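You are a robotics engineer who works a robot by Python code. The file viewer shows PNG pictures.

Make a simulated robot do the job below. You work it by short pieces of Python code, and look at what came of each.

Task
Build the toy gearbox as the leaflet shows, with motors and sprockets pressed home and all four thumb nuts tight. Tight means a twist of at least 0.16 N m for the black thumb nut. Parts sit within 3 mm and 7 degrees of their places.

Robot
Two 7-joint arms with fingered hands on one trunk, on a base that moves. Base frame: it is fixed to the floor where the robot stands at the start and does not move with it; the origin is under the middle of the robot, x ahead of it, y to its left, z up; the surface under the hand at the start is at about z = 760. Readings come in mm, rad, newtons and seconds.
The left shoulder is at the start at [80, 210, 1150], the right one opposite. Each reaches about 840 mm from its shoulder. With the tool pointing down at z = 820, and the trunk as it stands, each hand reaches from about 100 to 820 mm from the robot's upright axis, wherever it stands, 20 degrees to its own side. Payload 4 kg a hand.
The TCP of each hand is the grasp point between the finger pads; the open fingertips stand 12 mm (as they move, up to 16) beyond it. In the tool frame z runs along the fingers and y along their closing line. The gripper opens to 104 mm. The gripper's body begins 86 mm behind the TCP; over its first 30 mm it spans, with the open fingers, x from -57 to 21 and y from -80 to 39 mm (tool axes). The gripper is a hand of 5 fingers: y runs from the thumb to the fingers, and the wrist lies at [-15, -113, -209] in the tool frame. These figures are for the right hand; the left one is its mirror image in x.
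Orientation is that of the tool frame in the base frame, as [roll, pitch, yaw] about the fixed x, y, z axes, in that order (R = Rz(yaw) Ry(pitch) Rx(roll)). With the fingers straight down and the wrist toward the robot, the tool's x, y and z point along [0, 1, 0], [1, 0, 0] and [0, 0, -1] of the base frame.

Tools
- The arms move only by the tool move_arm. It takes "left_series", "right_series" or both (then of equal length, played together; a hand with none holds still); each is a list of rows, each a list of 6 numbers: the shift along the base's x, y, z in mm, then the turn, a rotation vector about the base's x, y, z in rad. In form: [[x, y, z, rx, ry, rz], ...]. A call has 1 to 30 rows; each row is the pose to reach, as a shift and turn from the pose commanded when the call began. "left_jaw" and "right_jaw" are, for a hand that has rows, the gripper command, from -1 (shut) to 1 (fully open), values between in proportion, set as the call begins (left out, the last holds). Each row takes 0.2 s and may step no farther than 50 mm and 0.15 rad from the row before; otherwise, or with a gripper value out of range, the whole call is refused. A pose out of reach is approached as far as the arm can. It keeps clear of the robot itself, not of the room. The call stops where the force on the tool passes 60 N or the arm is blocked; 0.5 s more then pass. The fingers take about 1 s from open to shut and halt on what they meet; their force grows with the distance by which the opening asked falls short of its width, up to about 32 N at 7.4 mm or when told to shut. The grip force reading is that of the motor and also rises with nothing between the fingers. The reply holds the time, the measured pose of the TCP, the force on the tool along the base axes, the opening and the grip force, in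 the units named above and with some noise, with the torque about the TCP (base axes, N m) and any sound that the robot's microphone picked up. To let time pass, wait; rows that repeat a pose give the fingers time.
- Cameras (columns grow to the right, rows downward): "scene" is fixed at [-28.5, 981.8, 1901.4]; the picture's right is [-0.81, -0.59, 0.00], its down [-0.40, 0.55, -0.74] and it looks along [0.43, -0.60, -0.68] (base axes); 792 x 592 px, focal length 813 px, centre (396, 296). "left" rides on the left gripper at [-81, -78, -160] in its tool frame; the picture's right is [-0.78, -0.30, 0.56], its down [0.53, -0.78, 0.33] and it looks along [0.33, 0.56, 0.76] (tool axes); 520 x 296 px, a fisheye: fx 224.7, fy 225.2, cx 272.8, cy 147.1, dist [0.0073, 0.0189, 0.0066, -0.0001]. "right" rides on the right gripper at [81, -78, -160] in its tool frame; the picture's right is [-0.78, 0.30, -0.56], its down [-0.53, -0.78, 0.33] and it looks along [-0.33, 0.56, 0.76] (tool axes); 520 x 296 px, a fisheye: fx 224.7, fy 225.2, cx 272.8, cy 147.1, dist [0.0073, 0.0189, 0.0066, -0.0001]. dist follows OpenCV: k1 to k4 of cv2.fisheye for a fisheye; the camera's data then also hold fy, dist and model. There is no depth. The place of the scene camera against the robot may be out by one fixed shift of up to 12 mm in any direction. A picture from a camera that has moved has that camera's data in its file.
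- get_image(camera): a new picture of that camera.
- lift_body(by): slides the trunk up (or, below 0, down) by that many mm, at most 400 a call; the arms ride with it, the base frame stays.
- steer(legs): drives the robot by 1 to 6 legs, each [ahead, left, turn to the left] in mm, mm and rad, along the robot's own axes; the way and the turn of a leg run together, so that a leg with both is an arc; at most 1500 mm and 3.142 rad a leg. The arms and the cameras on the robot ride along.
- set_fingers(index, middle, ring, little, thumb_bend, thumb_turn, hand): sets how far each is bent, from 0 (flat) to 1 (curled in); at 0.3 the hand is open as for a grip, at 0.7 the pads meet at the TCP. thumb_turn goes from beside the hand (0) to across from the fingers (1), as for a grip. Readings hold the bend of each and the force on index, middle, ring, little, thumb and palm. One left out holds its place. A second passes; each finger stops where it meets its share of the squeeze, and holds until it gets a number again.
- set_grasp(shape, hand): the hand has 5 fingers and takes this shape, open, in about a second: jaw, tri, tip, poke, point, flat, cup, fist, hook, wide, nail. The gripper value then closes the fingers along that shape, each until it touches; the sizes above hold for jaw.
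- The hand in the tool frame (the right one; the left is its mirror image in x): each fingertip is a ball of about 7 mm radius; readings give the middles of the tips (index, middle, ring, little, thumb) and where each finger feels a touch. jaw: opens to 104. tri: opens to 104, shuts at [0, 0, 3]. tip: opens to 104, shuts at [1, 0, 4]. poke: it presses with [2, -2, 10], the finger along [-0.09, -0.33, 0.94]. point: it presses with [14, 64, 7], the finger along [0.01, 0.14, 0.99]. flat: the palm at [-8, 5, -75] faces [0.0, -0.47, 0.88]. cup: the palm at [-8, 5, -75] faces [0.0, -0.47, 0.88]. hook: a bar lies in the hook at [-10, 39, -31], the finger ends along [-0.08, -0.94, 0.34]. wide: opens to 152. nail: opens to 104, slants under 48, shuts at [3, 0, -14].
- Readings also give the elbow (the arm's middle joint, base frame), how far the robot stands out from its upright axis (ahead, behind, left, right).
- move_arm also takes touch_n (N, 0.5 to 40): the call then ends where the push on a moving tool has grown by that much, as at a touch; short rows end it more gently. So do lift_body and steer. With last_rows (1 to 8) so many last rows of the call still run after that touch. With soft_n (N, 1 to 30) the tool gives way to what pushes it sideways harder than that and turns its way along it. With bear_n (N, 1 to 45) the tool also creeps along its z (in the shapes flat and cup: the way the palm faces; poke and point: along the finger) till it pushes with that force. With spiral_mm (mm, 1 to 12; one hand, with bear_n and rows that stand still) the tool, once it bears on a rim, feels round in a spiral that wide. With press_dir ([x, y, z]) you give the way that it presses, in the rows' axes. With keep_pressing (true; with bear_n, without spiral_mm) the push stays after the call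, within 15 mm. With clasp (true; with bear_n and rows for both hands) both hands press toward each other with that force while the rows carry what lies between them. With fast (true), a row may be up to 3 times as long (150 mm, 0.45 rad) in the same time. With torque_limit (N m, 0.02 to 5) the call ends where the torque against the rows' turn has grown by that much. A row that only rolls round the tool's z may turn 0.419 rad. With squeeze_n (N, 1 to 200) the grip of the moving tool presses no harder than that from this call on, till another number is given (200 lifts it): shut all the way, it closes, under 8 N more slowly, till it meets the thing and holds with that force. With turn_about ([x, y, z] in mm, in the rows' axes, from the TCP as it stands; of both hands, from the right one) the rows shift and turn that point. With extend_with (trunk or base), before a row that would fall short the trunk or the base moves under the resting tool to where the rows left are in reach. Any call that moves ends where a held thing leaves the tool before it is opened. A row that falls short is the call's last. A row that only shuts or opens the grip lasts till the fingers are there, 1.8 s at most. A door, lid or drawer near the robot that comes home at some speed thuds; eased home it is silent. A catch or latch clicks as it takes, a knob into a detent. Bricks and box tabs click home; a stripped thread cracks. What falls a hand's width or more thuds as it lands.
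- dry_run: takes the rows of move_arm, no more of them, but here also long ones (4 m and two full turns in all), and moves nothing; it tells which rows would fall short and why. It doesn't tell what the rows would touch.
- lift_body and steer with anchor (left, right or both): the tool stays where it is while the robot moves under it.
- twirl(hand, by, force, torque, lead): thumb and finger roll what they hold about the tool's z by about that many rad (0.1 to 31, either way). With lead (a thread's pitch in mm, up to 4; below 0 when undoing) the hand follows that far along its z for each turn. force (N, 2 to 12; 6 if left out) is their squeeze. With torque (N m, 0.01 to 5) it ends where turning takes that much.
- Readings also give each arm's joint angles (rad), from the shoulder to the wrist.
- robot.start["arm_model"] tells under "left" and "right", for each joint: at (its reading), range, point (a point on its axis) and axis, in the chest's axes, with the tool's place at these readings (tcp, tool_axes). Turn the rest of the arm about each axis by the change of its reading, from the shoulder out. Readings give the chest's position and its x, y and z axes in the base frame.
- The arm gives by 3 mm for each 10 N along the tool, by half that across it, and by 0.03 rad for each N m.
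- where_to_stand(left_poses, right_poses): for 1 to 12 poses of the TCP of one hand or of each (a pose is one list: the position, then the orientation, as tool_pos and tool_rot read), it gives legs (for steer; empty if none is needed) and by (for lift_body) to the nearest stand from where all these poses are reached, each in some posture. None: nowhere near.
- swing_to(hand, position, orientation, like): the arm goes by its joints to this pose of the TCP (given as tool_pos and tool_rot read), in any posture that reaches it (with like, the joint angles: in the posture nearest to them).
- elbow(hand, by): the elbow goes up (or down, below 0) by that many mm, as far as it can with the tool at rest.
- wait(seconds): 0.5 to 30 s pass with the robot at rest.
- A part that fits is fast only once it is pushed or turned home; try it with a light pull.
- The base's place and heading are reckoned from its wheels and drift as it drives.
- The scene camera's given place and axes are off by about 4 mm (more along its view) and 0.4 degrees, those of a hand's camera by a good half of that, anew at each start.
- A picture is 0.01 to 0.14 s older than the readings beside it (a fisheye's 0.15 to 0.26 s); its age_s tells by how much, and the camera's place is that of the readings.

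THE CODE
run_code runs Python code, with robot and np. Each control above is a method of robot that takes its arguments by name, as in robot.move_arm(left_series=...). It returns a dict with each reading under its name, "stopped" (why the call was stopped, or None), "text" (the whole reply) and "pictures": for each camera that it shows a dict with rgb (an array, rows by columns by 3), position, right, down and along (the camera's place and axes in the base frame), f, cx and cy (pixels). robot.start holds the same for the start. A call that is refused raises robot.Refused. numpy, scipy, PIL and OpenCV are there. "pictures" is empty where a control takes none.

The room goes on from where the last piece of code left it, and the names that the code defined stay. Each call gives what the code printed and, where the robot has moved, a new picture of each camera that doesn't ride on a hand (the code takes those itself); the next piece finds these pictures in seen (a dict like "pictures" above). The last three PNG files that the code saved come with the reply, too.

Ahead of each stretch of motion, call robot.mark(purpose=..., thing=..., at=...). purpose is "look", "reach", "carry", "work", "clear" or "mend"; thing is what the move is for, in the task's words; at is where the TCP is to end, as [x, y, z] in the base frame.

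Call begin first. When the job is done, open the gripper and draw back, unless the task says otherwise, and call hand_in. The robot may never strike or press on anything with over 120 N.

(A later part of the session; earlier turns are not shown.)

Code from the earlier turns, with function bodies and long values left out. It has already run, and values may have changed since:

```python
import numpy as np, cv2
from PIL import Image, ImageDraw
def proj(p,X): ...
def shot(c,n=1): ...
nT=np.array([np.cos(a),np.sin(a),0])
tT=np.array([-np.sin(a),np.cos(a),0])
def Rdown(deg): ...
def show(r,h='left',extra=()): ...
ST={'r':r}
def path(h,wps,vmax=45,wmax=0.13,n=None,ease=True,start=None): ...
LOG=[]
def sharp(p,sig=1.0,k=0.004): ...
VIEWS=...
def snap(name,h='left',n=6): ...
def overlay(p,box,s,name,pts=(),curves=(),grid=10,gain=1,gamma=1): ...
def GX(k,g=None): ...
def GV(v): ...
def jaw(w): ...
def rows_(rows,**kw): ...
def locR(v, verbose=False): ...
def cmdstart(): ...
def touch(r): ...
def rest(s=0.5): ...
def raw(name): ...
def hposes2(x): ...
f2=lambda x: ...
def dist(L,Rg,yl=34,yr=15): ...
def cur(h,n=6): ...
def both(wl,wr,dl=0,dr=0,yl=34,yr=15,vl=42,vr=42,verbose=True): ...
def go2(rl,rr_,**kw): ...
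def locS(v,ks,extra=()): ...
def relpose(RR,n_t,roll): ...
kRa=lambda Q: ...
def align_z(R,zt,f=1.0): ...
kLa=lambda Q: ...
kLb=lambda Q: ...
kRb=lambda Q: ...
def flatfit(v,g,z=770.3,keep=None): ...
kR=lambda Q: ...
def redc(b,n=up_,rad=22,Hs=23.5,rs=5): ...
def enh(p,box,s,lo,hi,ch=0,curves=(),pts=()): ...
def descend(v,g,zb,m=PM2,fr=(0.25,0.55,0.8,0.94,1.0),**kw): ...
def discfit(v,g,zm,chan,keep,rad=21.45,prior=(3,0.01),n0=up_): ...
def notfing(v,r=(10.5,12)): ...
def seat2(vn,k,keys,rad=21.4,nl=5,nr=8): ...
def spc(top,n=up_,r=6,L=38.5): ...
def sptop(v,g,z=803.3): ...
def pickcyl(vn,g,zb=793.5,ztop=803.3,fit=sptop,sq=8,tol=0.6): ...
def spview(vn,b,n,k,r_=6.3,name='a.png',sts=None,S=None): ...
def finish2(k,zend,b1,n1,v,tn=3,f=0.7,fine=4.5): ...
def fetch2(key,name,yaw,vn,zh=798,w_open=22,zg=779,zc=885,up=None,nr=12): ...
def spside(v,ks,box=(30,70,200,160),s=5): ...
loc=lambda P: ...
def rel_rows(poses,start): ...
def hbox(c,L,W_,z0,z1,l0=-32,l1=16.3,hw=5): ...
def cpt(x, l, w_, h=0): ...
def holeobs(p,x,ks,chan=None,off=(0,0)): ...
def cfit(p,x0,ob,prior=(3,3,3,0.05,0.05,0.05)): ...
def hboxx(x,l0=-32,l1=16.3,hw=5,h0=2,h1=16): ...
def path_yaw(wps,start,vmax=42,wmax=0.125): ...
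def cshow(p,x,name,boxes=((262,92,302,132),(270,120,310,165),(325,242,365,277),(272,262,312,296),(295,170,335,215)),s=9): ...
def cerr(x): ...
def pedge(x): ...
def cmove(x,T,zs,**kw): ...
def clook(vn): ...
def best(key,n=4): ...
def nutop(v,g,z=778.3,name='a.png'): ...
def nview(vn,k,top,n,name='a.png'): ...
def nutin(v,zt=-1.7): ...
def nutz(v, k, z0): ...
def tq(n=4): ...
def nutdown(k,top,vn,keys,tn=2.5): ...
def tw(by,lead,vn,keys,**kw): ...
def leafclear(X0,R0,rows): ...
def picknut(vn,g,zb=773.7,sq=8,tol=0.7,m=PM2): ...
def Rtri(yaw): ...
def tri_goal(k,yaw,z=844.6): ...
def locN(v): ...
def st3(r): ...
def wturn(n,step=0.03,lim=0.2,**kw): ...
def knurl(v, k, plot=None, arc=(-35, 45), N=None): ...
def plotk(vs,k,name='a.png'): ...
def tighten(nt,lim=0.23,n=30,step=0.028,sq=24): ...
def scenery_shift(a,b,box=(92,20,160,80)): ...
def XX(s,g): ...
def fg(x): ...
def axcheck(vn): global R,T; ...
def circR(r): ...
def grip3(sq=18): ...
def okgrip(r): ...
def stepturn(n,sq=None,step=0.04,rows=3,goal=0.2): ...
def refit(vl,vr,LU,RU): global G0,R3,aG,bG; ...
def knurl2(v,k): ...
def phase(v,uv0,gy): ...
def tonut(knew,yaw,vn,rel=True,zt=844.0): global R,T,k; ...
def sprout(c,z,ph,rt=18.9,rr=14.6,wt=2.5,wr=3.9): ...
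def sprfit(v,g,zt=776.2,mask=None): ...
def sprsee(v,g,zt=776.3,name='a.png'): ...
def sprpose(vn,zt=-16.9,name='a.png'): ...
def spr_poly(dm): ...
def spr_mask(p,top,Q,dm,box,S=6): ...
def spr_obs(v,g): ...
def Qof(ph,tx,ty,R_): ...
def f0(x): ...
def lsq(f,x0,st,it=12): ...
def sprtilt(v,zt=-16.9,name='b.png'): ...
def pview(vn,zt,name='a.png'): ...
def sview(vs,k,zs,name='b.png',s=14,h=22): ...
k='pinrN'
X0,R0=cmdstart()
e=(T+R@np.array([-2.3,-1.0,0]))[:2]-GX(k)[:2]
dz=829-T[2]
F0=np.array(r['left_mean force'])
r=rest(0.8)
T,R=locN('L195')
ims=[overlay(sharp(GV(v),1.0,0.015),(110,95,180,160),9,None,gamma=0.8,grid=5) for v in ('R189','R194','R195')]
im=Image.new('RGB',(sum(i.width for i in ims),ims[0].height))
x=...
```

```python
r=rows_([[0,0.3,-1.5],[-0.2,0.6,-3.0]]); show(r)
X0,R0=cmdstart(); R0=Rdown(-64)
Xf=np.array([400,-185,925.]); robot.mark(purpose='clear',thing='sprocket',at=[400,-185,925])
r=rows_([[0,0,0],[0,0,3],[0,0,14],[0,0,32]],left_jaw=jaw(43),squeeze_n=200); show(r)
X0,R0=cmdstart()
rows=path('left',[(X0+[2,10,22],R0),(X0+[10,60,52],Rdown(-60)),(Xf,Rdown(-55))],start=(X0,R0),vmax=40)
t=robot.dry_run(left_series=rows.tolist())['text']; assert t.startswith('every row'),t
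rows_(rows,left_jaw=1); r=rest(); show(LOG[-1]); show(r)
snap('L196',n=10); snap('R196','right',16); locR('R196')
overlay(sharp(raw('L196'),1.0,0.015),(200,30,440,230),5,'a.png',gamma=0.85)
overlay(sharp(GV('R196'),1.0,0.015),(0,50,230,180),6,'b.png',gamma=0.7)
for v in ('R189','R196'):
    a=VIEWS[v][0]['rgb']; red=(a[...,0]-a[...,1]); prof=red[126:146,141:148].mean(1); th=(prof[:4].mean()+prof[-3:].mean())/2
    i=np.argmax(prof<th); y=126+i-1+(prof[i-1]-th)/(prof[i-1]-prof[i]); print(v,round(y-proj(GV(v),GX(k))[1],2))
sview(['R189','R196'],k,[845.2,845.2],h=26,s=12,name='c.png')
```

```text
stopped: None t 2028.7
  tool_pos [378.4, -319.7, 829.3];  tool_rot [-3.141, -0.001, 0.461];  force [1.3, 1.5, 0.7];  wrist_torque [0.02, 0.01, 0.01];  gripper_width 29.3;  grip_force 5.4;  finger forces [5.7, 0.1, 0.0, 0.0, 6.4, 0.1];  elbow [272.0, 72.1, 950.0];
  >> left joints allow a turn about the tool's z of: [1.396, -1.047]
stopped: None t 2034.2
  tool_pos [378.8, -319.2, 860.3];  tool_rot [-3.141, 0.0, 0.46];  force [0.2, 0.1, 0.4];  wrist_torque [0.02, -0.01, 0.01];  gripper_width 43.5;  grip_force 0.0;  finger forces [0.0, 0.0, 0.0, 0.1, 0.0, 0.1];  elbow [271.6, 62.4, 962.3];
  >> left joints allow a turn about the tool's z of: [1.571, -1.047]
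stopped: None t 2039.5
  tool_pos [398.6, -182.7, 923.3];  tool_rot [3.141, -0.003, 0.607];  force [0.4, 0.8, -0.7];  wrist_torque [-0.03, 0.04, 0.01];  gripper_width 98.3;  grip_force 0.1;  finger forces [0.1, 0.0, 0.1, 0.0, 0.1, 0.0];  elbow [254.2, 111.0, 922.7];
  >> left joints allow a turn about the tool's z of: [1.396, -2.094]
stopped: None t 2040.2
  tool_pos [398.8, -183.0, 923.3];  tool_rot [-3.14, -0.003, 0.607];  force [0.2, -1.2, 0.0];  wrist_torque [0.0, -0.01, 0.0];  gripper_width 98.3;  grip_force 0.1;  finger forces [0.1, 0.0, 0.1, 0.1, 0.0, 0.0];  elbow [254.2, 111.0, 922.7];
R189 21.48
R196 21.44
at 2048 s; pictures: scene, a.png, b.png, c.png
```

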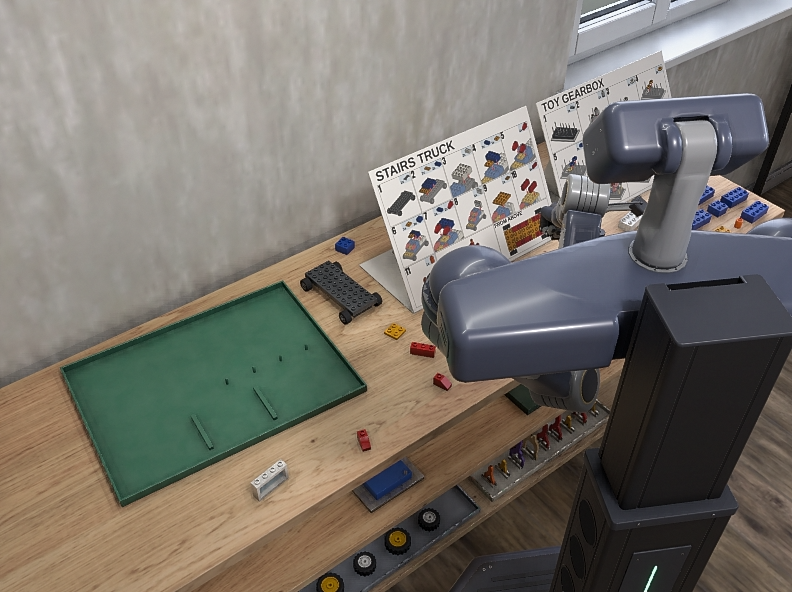

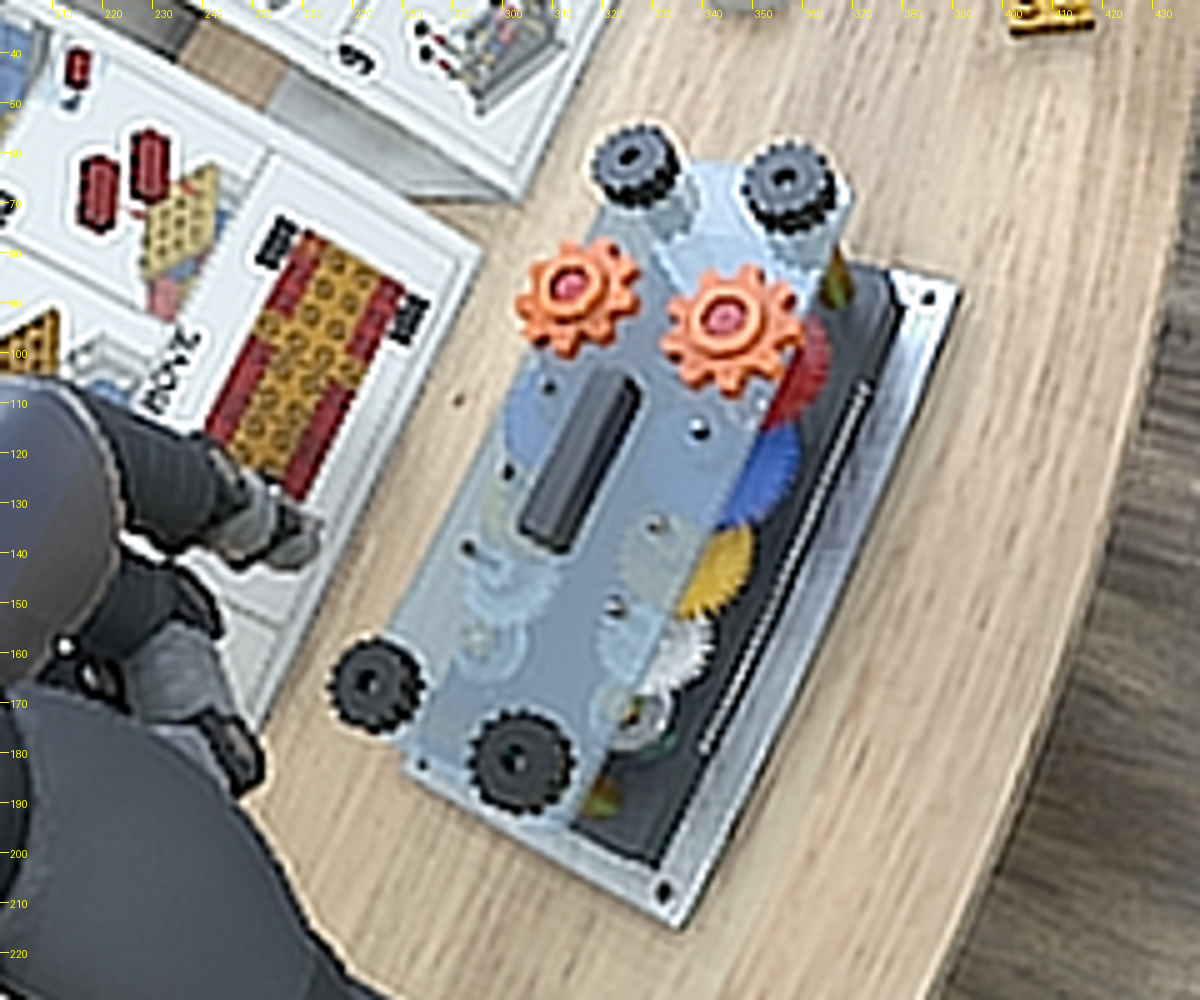

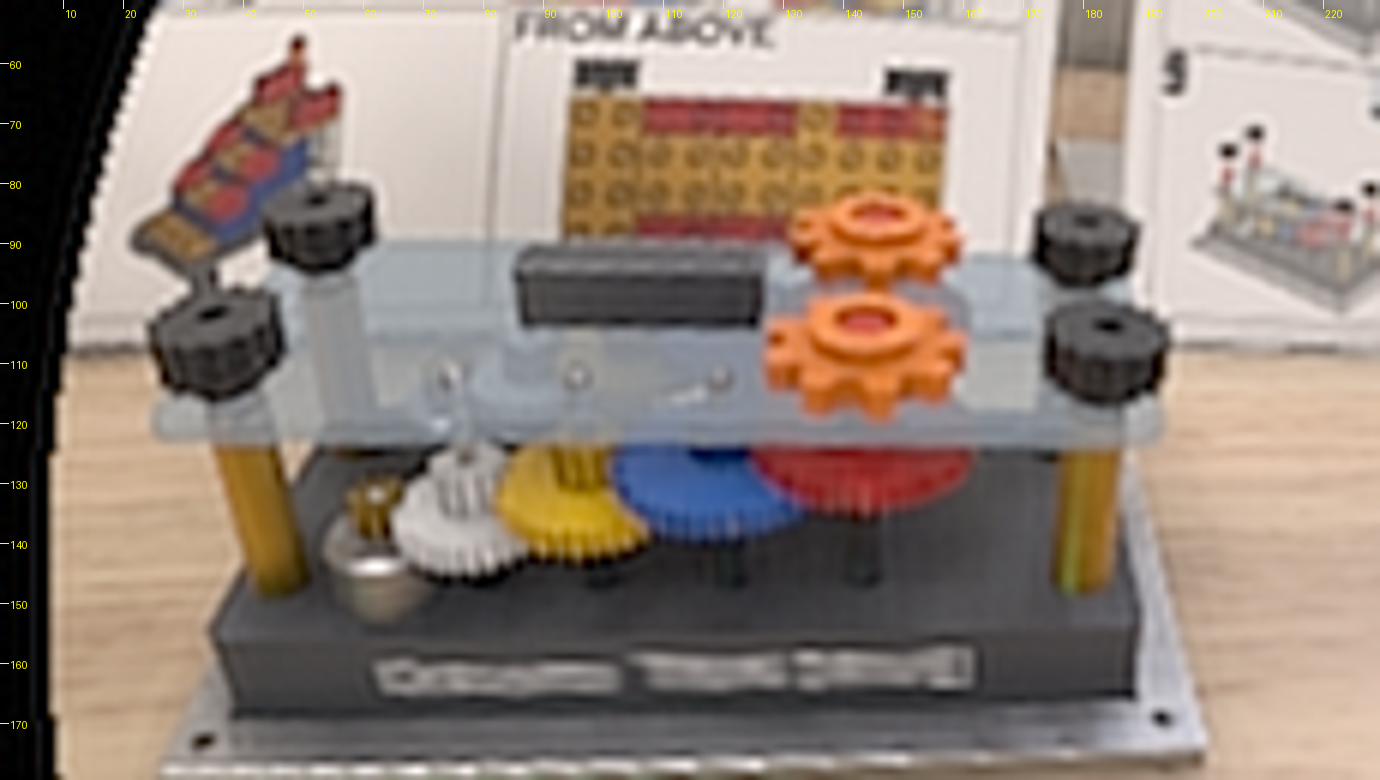

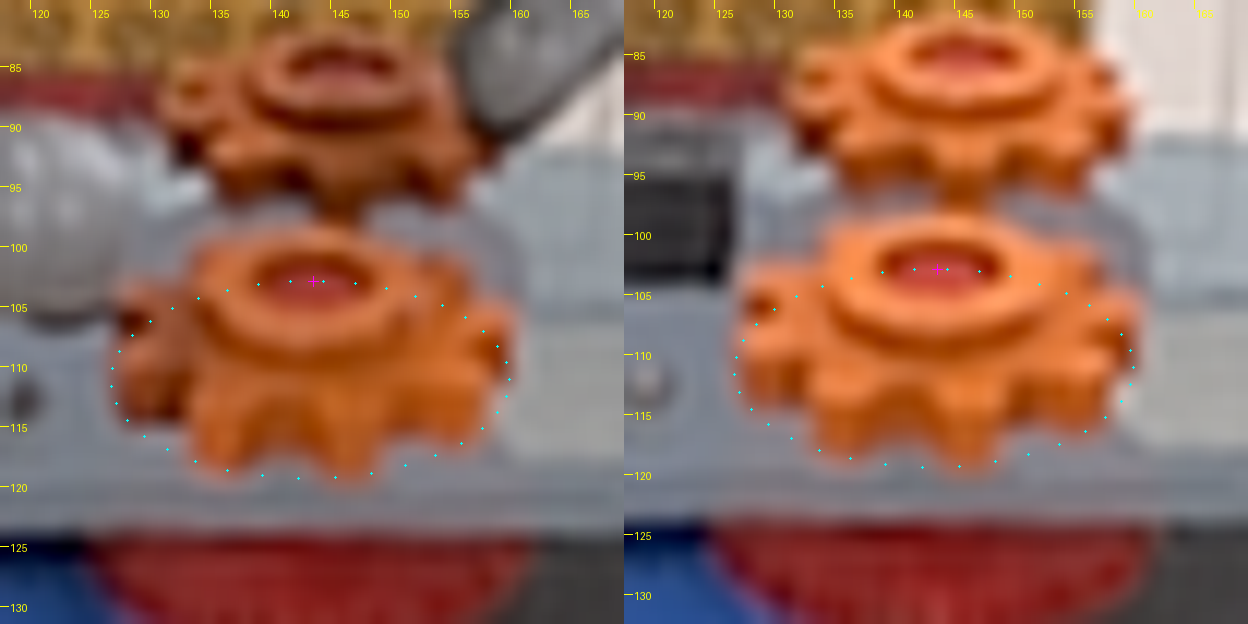

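```python
f=np.array([0.12,0.4,0.72,0.92,1.0])[:,None]
dl=np.r_[-70*nT+25*tT+[0,0,35],0,0,0]; dr=np.r_[-55*nT+[0,0,35],0,0,0]
L_=(f*dl).tolist(); R_s=(f*dr).tolist()
t=robot.dry_run(left_series=L_,right_series=R_s)['text']; print(t[:200]); assert t.startswith('every row')
Xl=cur('left')[0]+dl[:3]
robot.mark(purpose='clear',thing='gearbox',at=[round(float(x)) for x in Xl])
r=robot.move_arm(left_series=L_,right_series=R_s,left_jaw=1,right_jaw=1); ST['r']=r; LOG.append(r); show(r); show(r,'right')
s0=robot.start['pictures']['scene']['rgb']; s1=shot('scene',6)['rgb']
im=Image.new('RGB',(1584,592)); im.paste(Image.fromarray(np.asarray(s0,np.uint8)),(0,0)); im.paste(Image.fromarray(np.clip(s1,0,255).astype(np.uint8)),(792,0)); im.save('a.png')
snap('L197',n=8); snap('R197','right',8)
im=Image.new('RGB',(1040,1184)); 
for i,v in enumerate(('L197','R197')): im.paste(Image.fromarray(np.clip(VIEWS[v][0]['rgb'],0,255).astype(np.uint8)).resize((1040,592),Image.BICUBIC),(0,592*i))
im.save('b.png')
```

```text
every row is in reach
left fingertips at the last pose, as now bent (base frame): [[374.0, -189.0, 958.0], [345.0, -132.0, 1006.0], [356.0, -120.0, 1014.0], [365.0, -113.0, 1021.0], [306.0, -92.0, 957
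stopped: None t 2053.3
  tool_pos [342.1, -140.6, 959.0];  tool_rot [-3.14, -0.003, 0.607];  force [-0.2, 0.4, 0.0];  wrist_torque [0.0, 0.0, 0.0];  gripper_width 98.3;  grip_force 0.0;  finger forces [0.1, 0.1, 0.1, 0.0, 0.1, 0.1];  elbow [227.6, 125.4, 923.8];
  >> left joints allow a turn about the tool's z of: [1.92, -1.92]
  >> right joints allow a turn about the tool's z of: [2.269, -3.142]
stopped: None t 2053.3
  tool_pos [182.8, -363.2, 864.3];  tool_rot [2.67, -0.372, 0.771];  force [-0.4, 0.0, 0.6];  wrist_torque [-0.01, 0.0, 0.0];  gripper_width 96.8;  grip_force 0.1;  finger forces [0.0, 0.2, 0.0, 0.0, 0.0, 0.0];  elbow [46.0, -5.2, 841.3];
  >> left joints allow a turn about the tool's z of: [1.92, -1.92]
  >> right joints allow a turn about the tool's z of: [2.269, -3.142]
at 2060 s; pictures: scene, a.png, b.png
```

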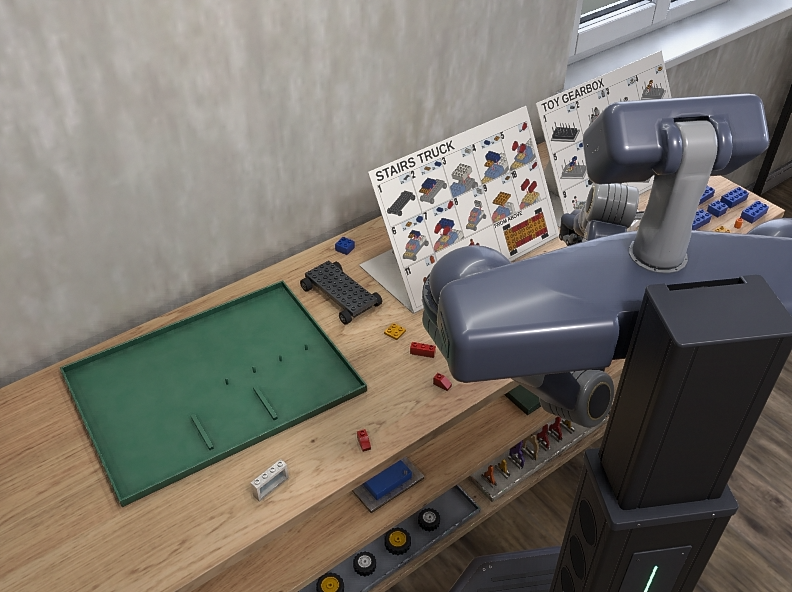

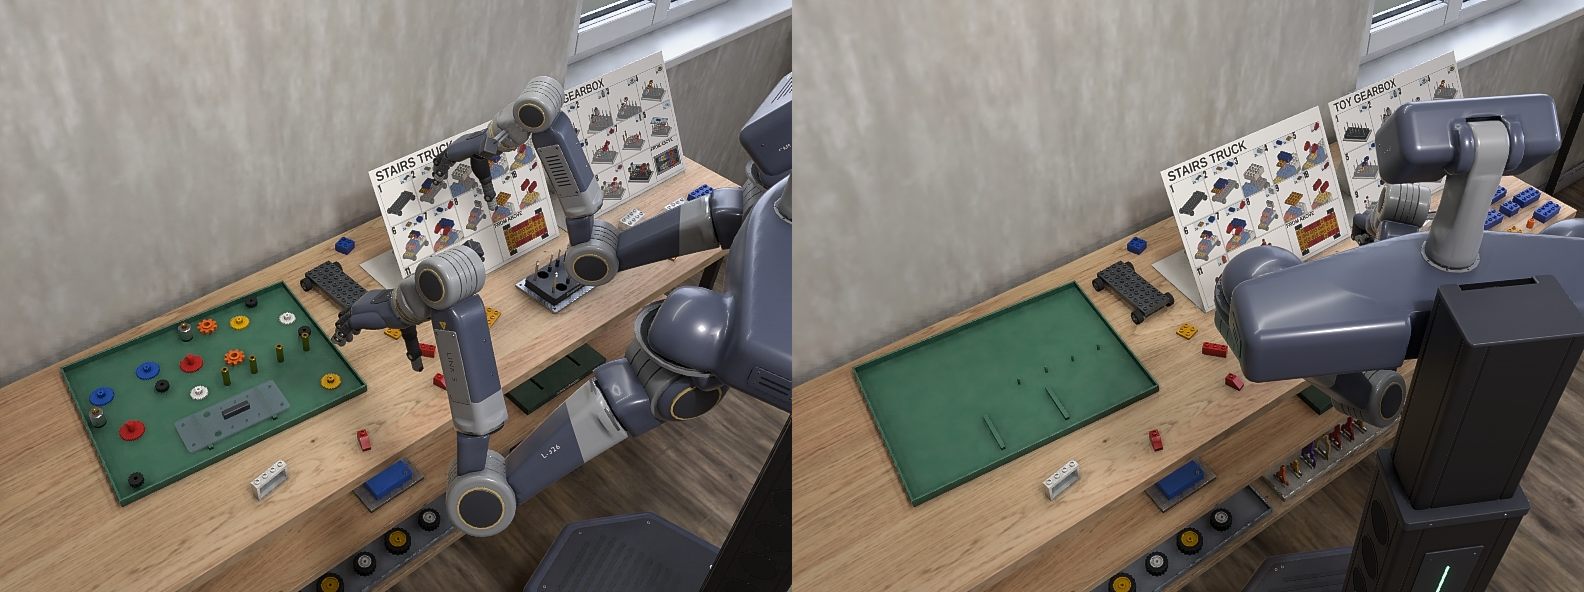

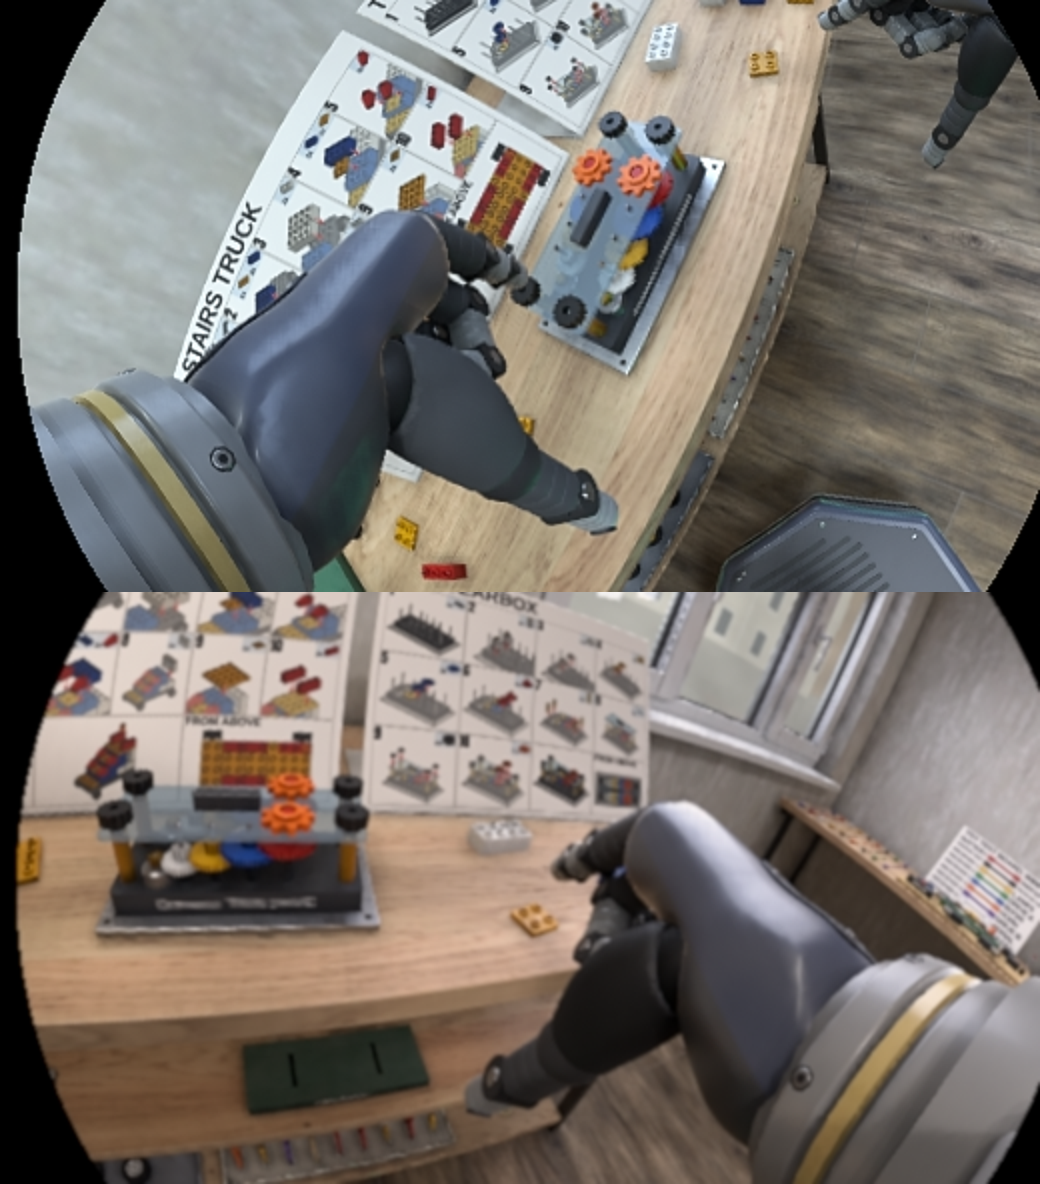

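Request:
hand_in()

```text
Handed in.
```

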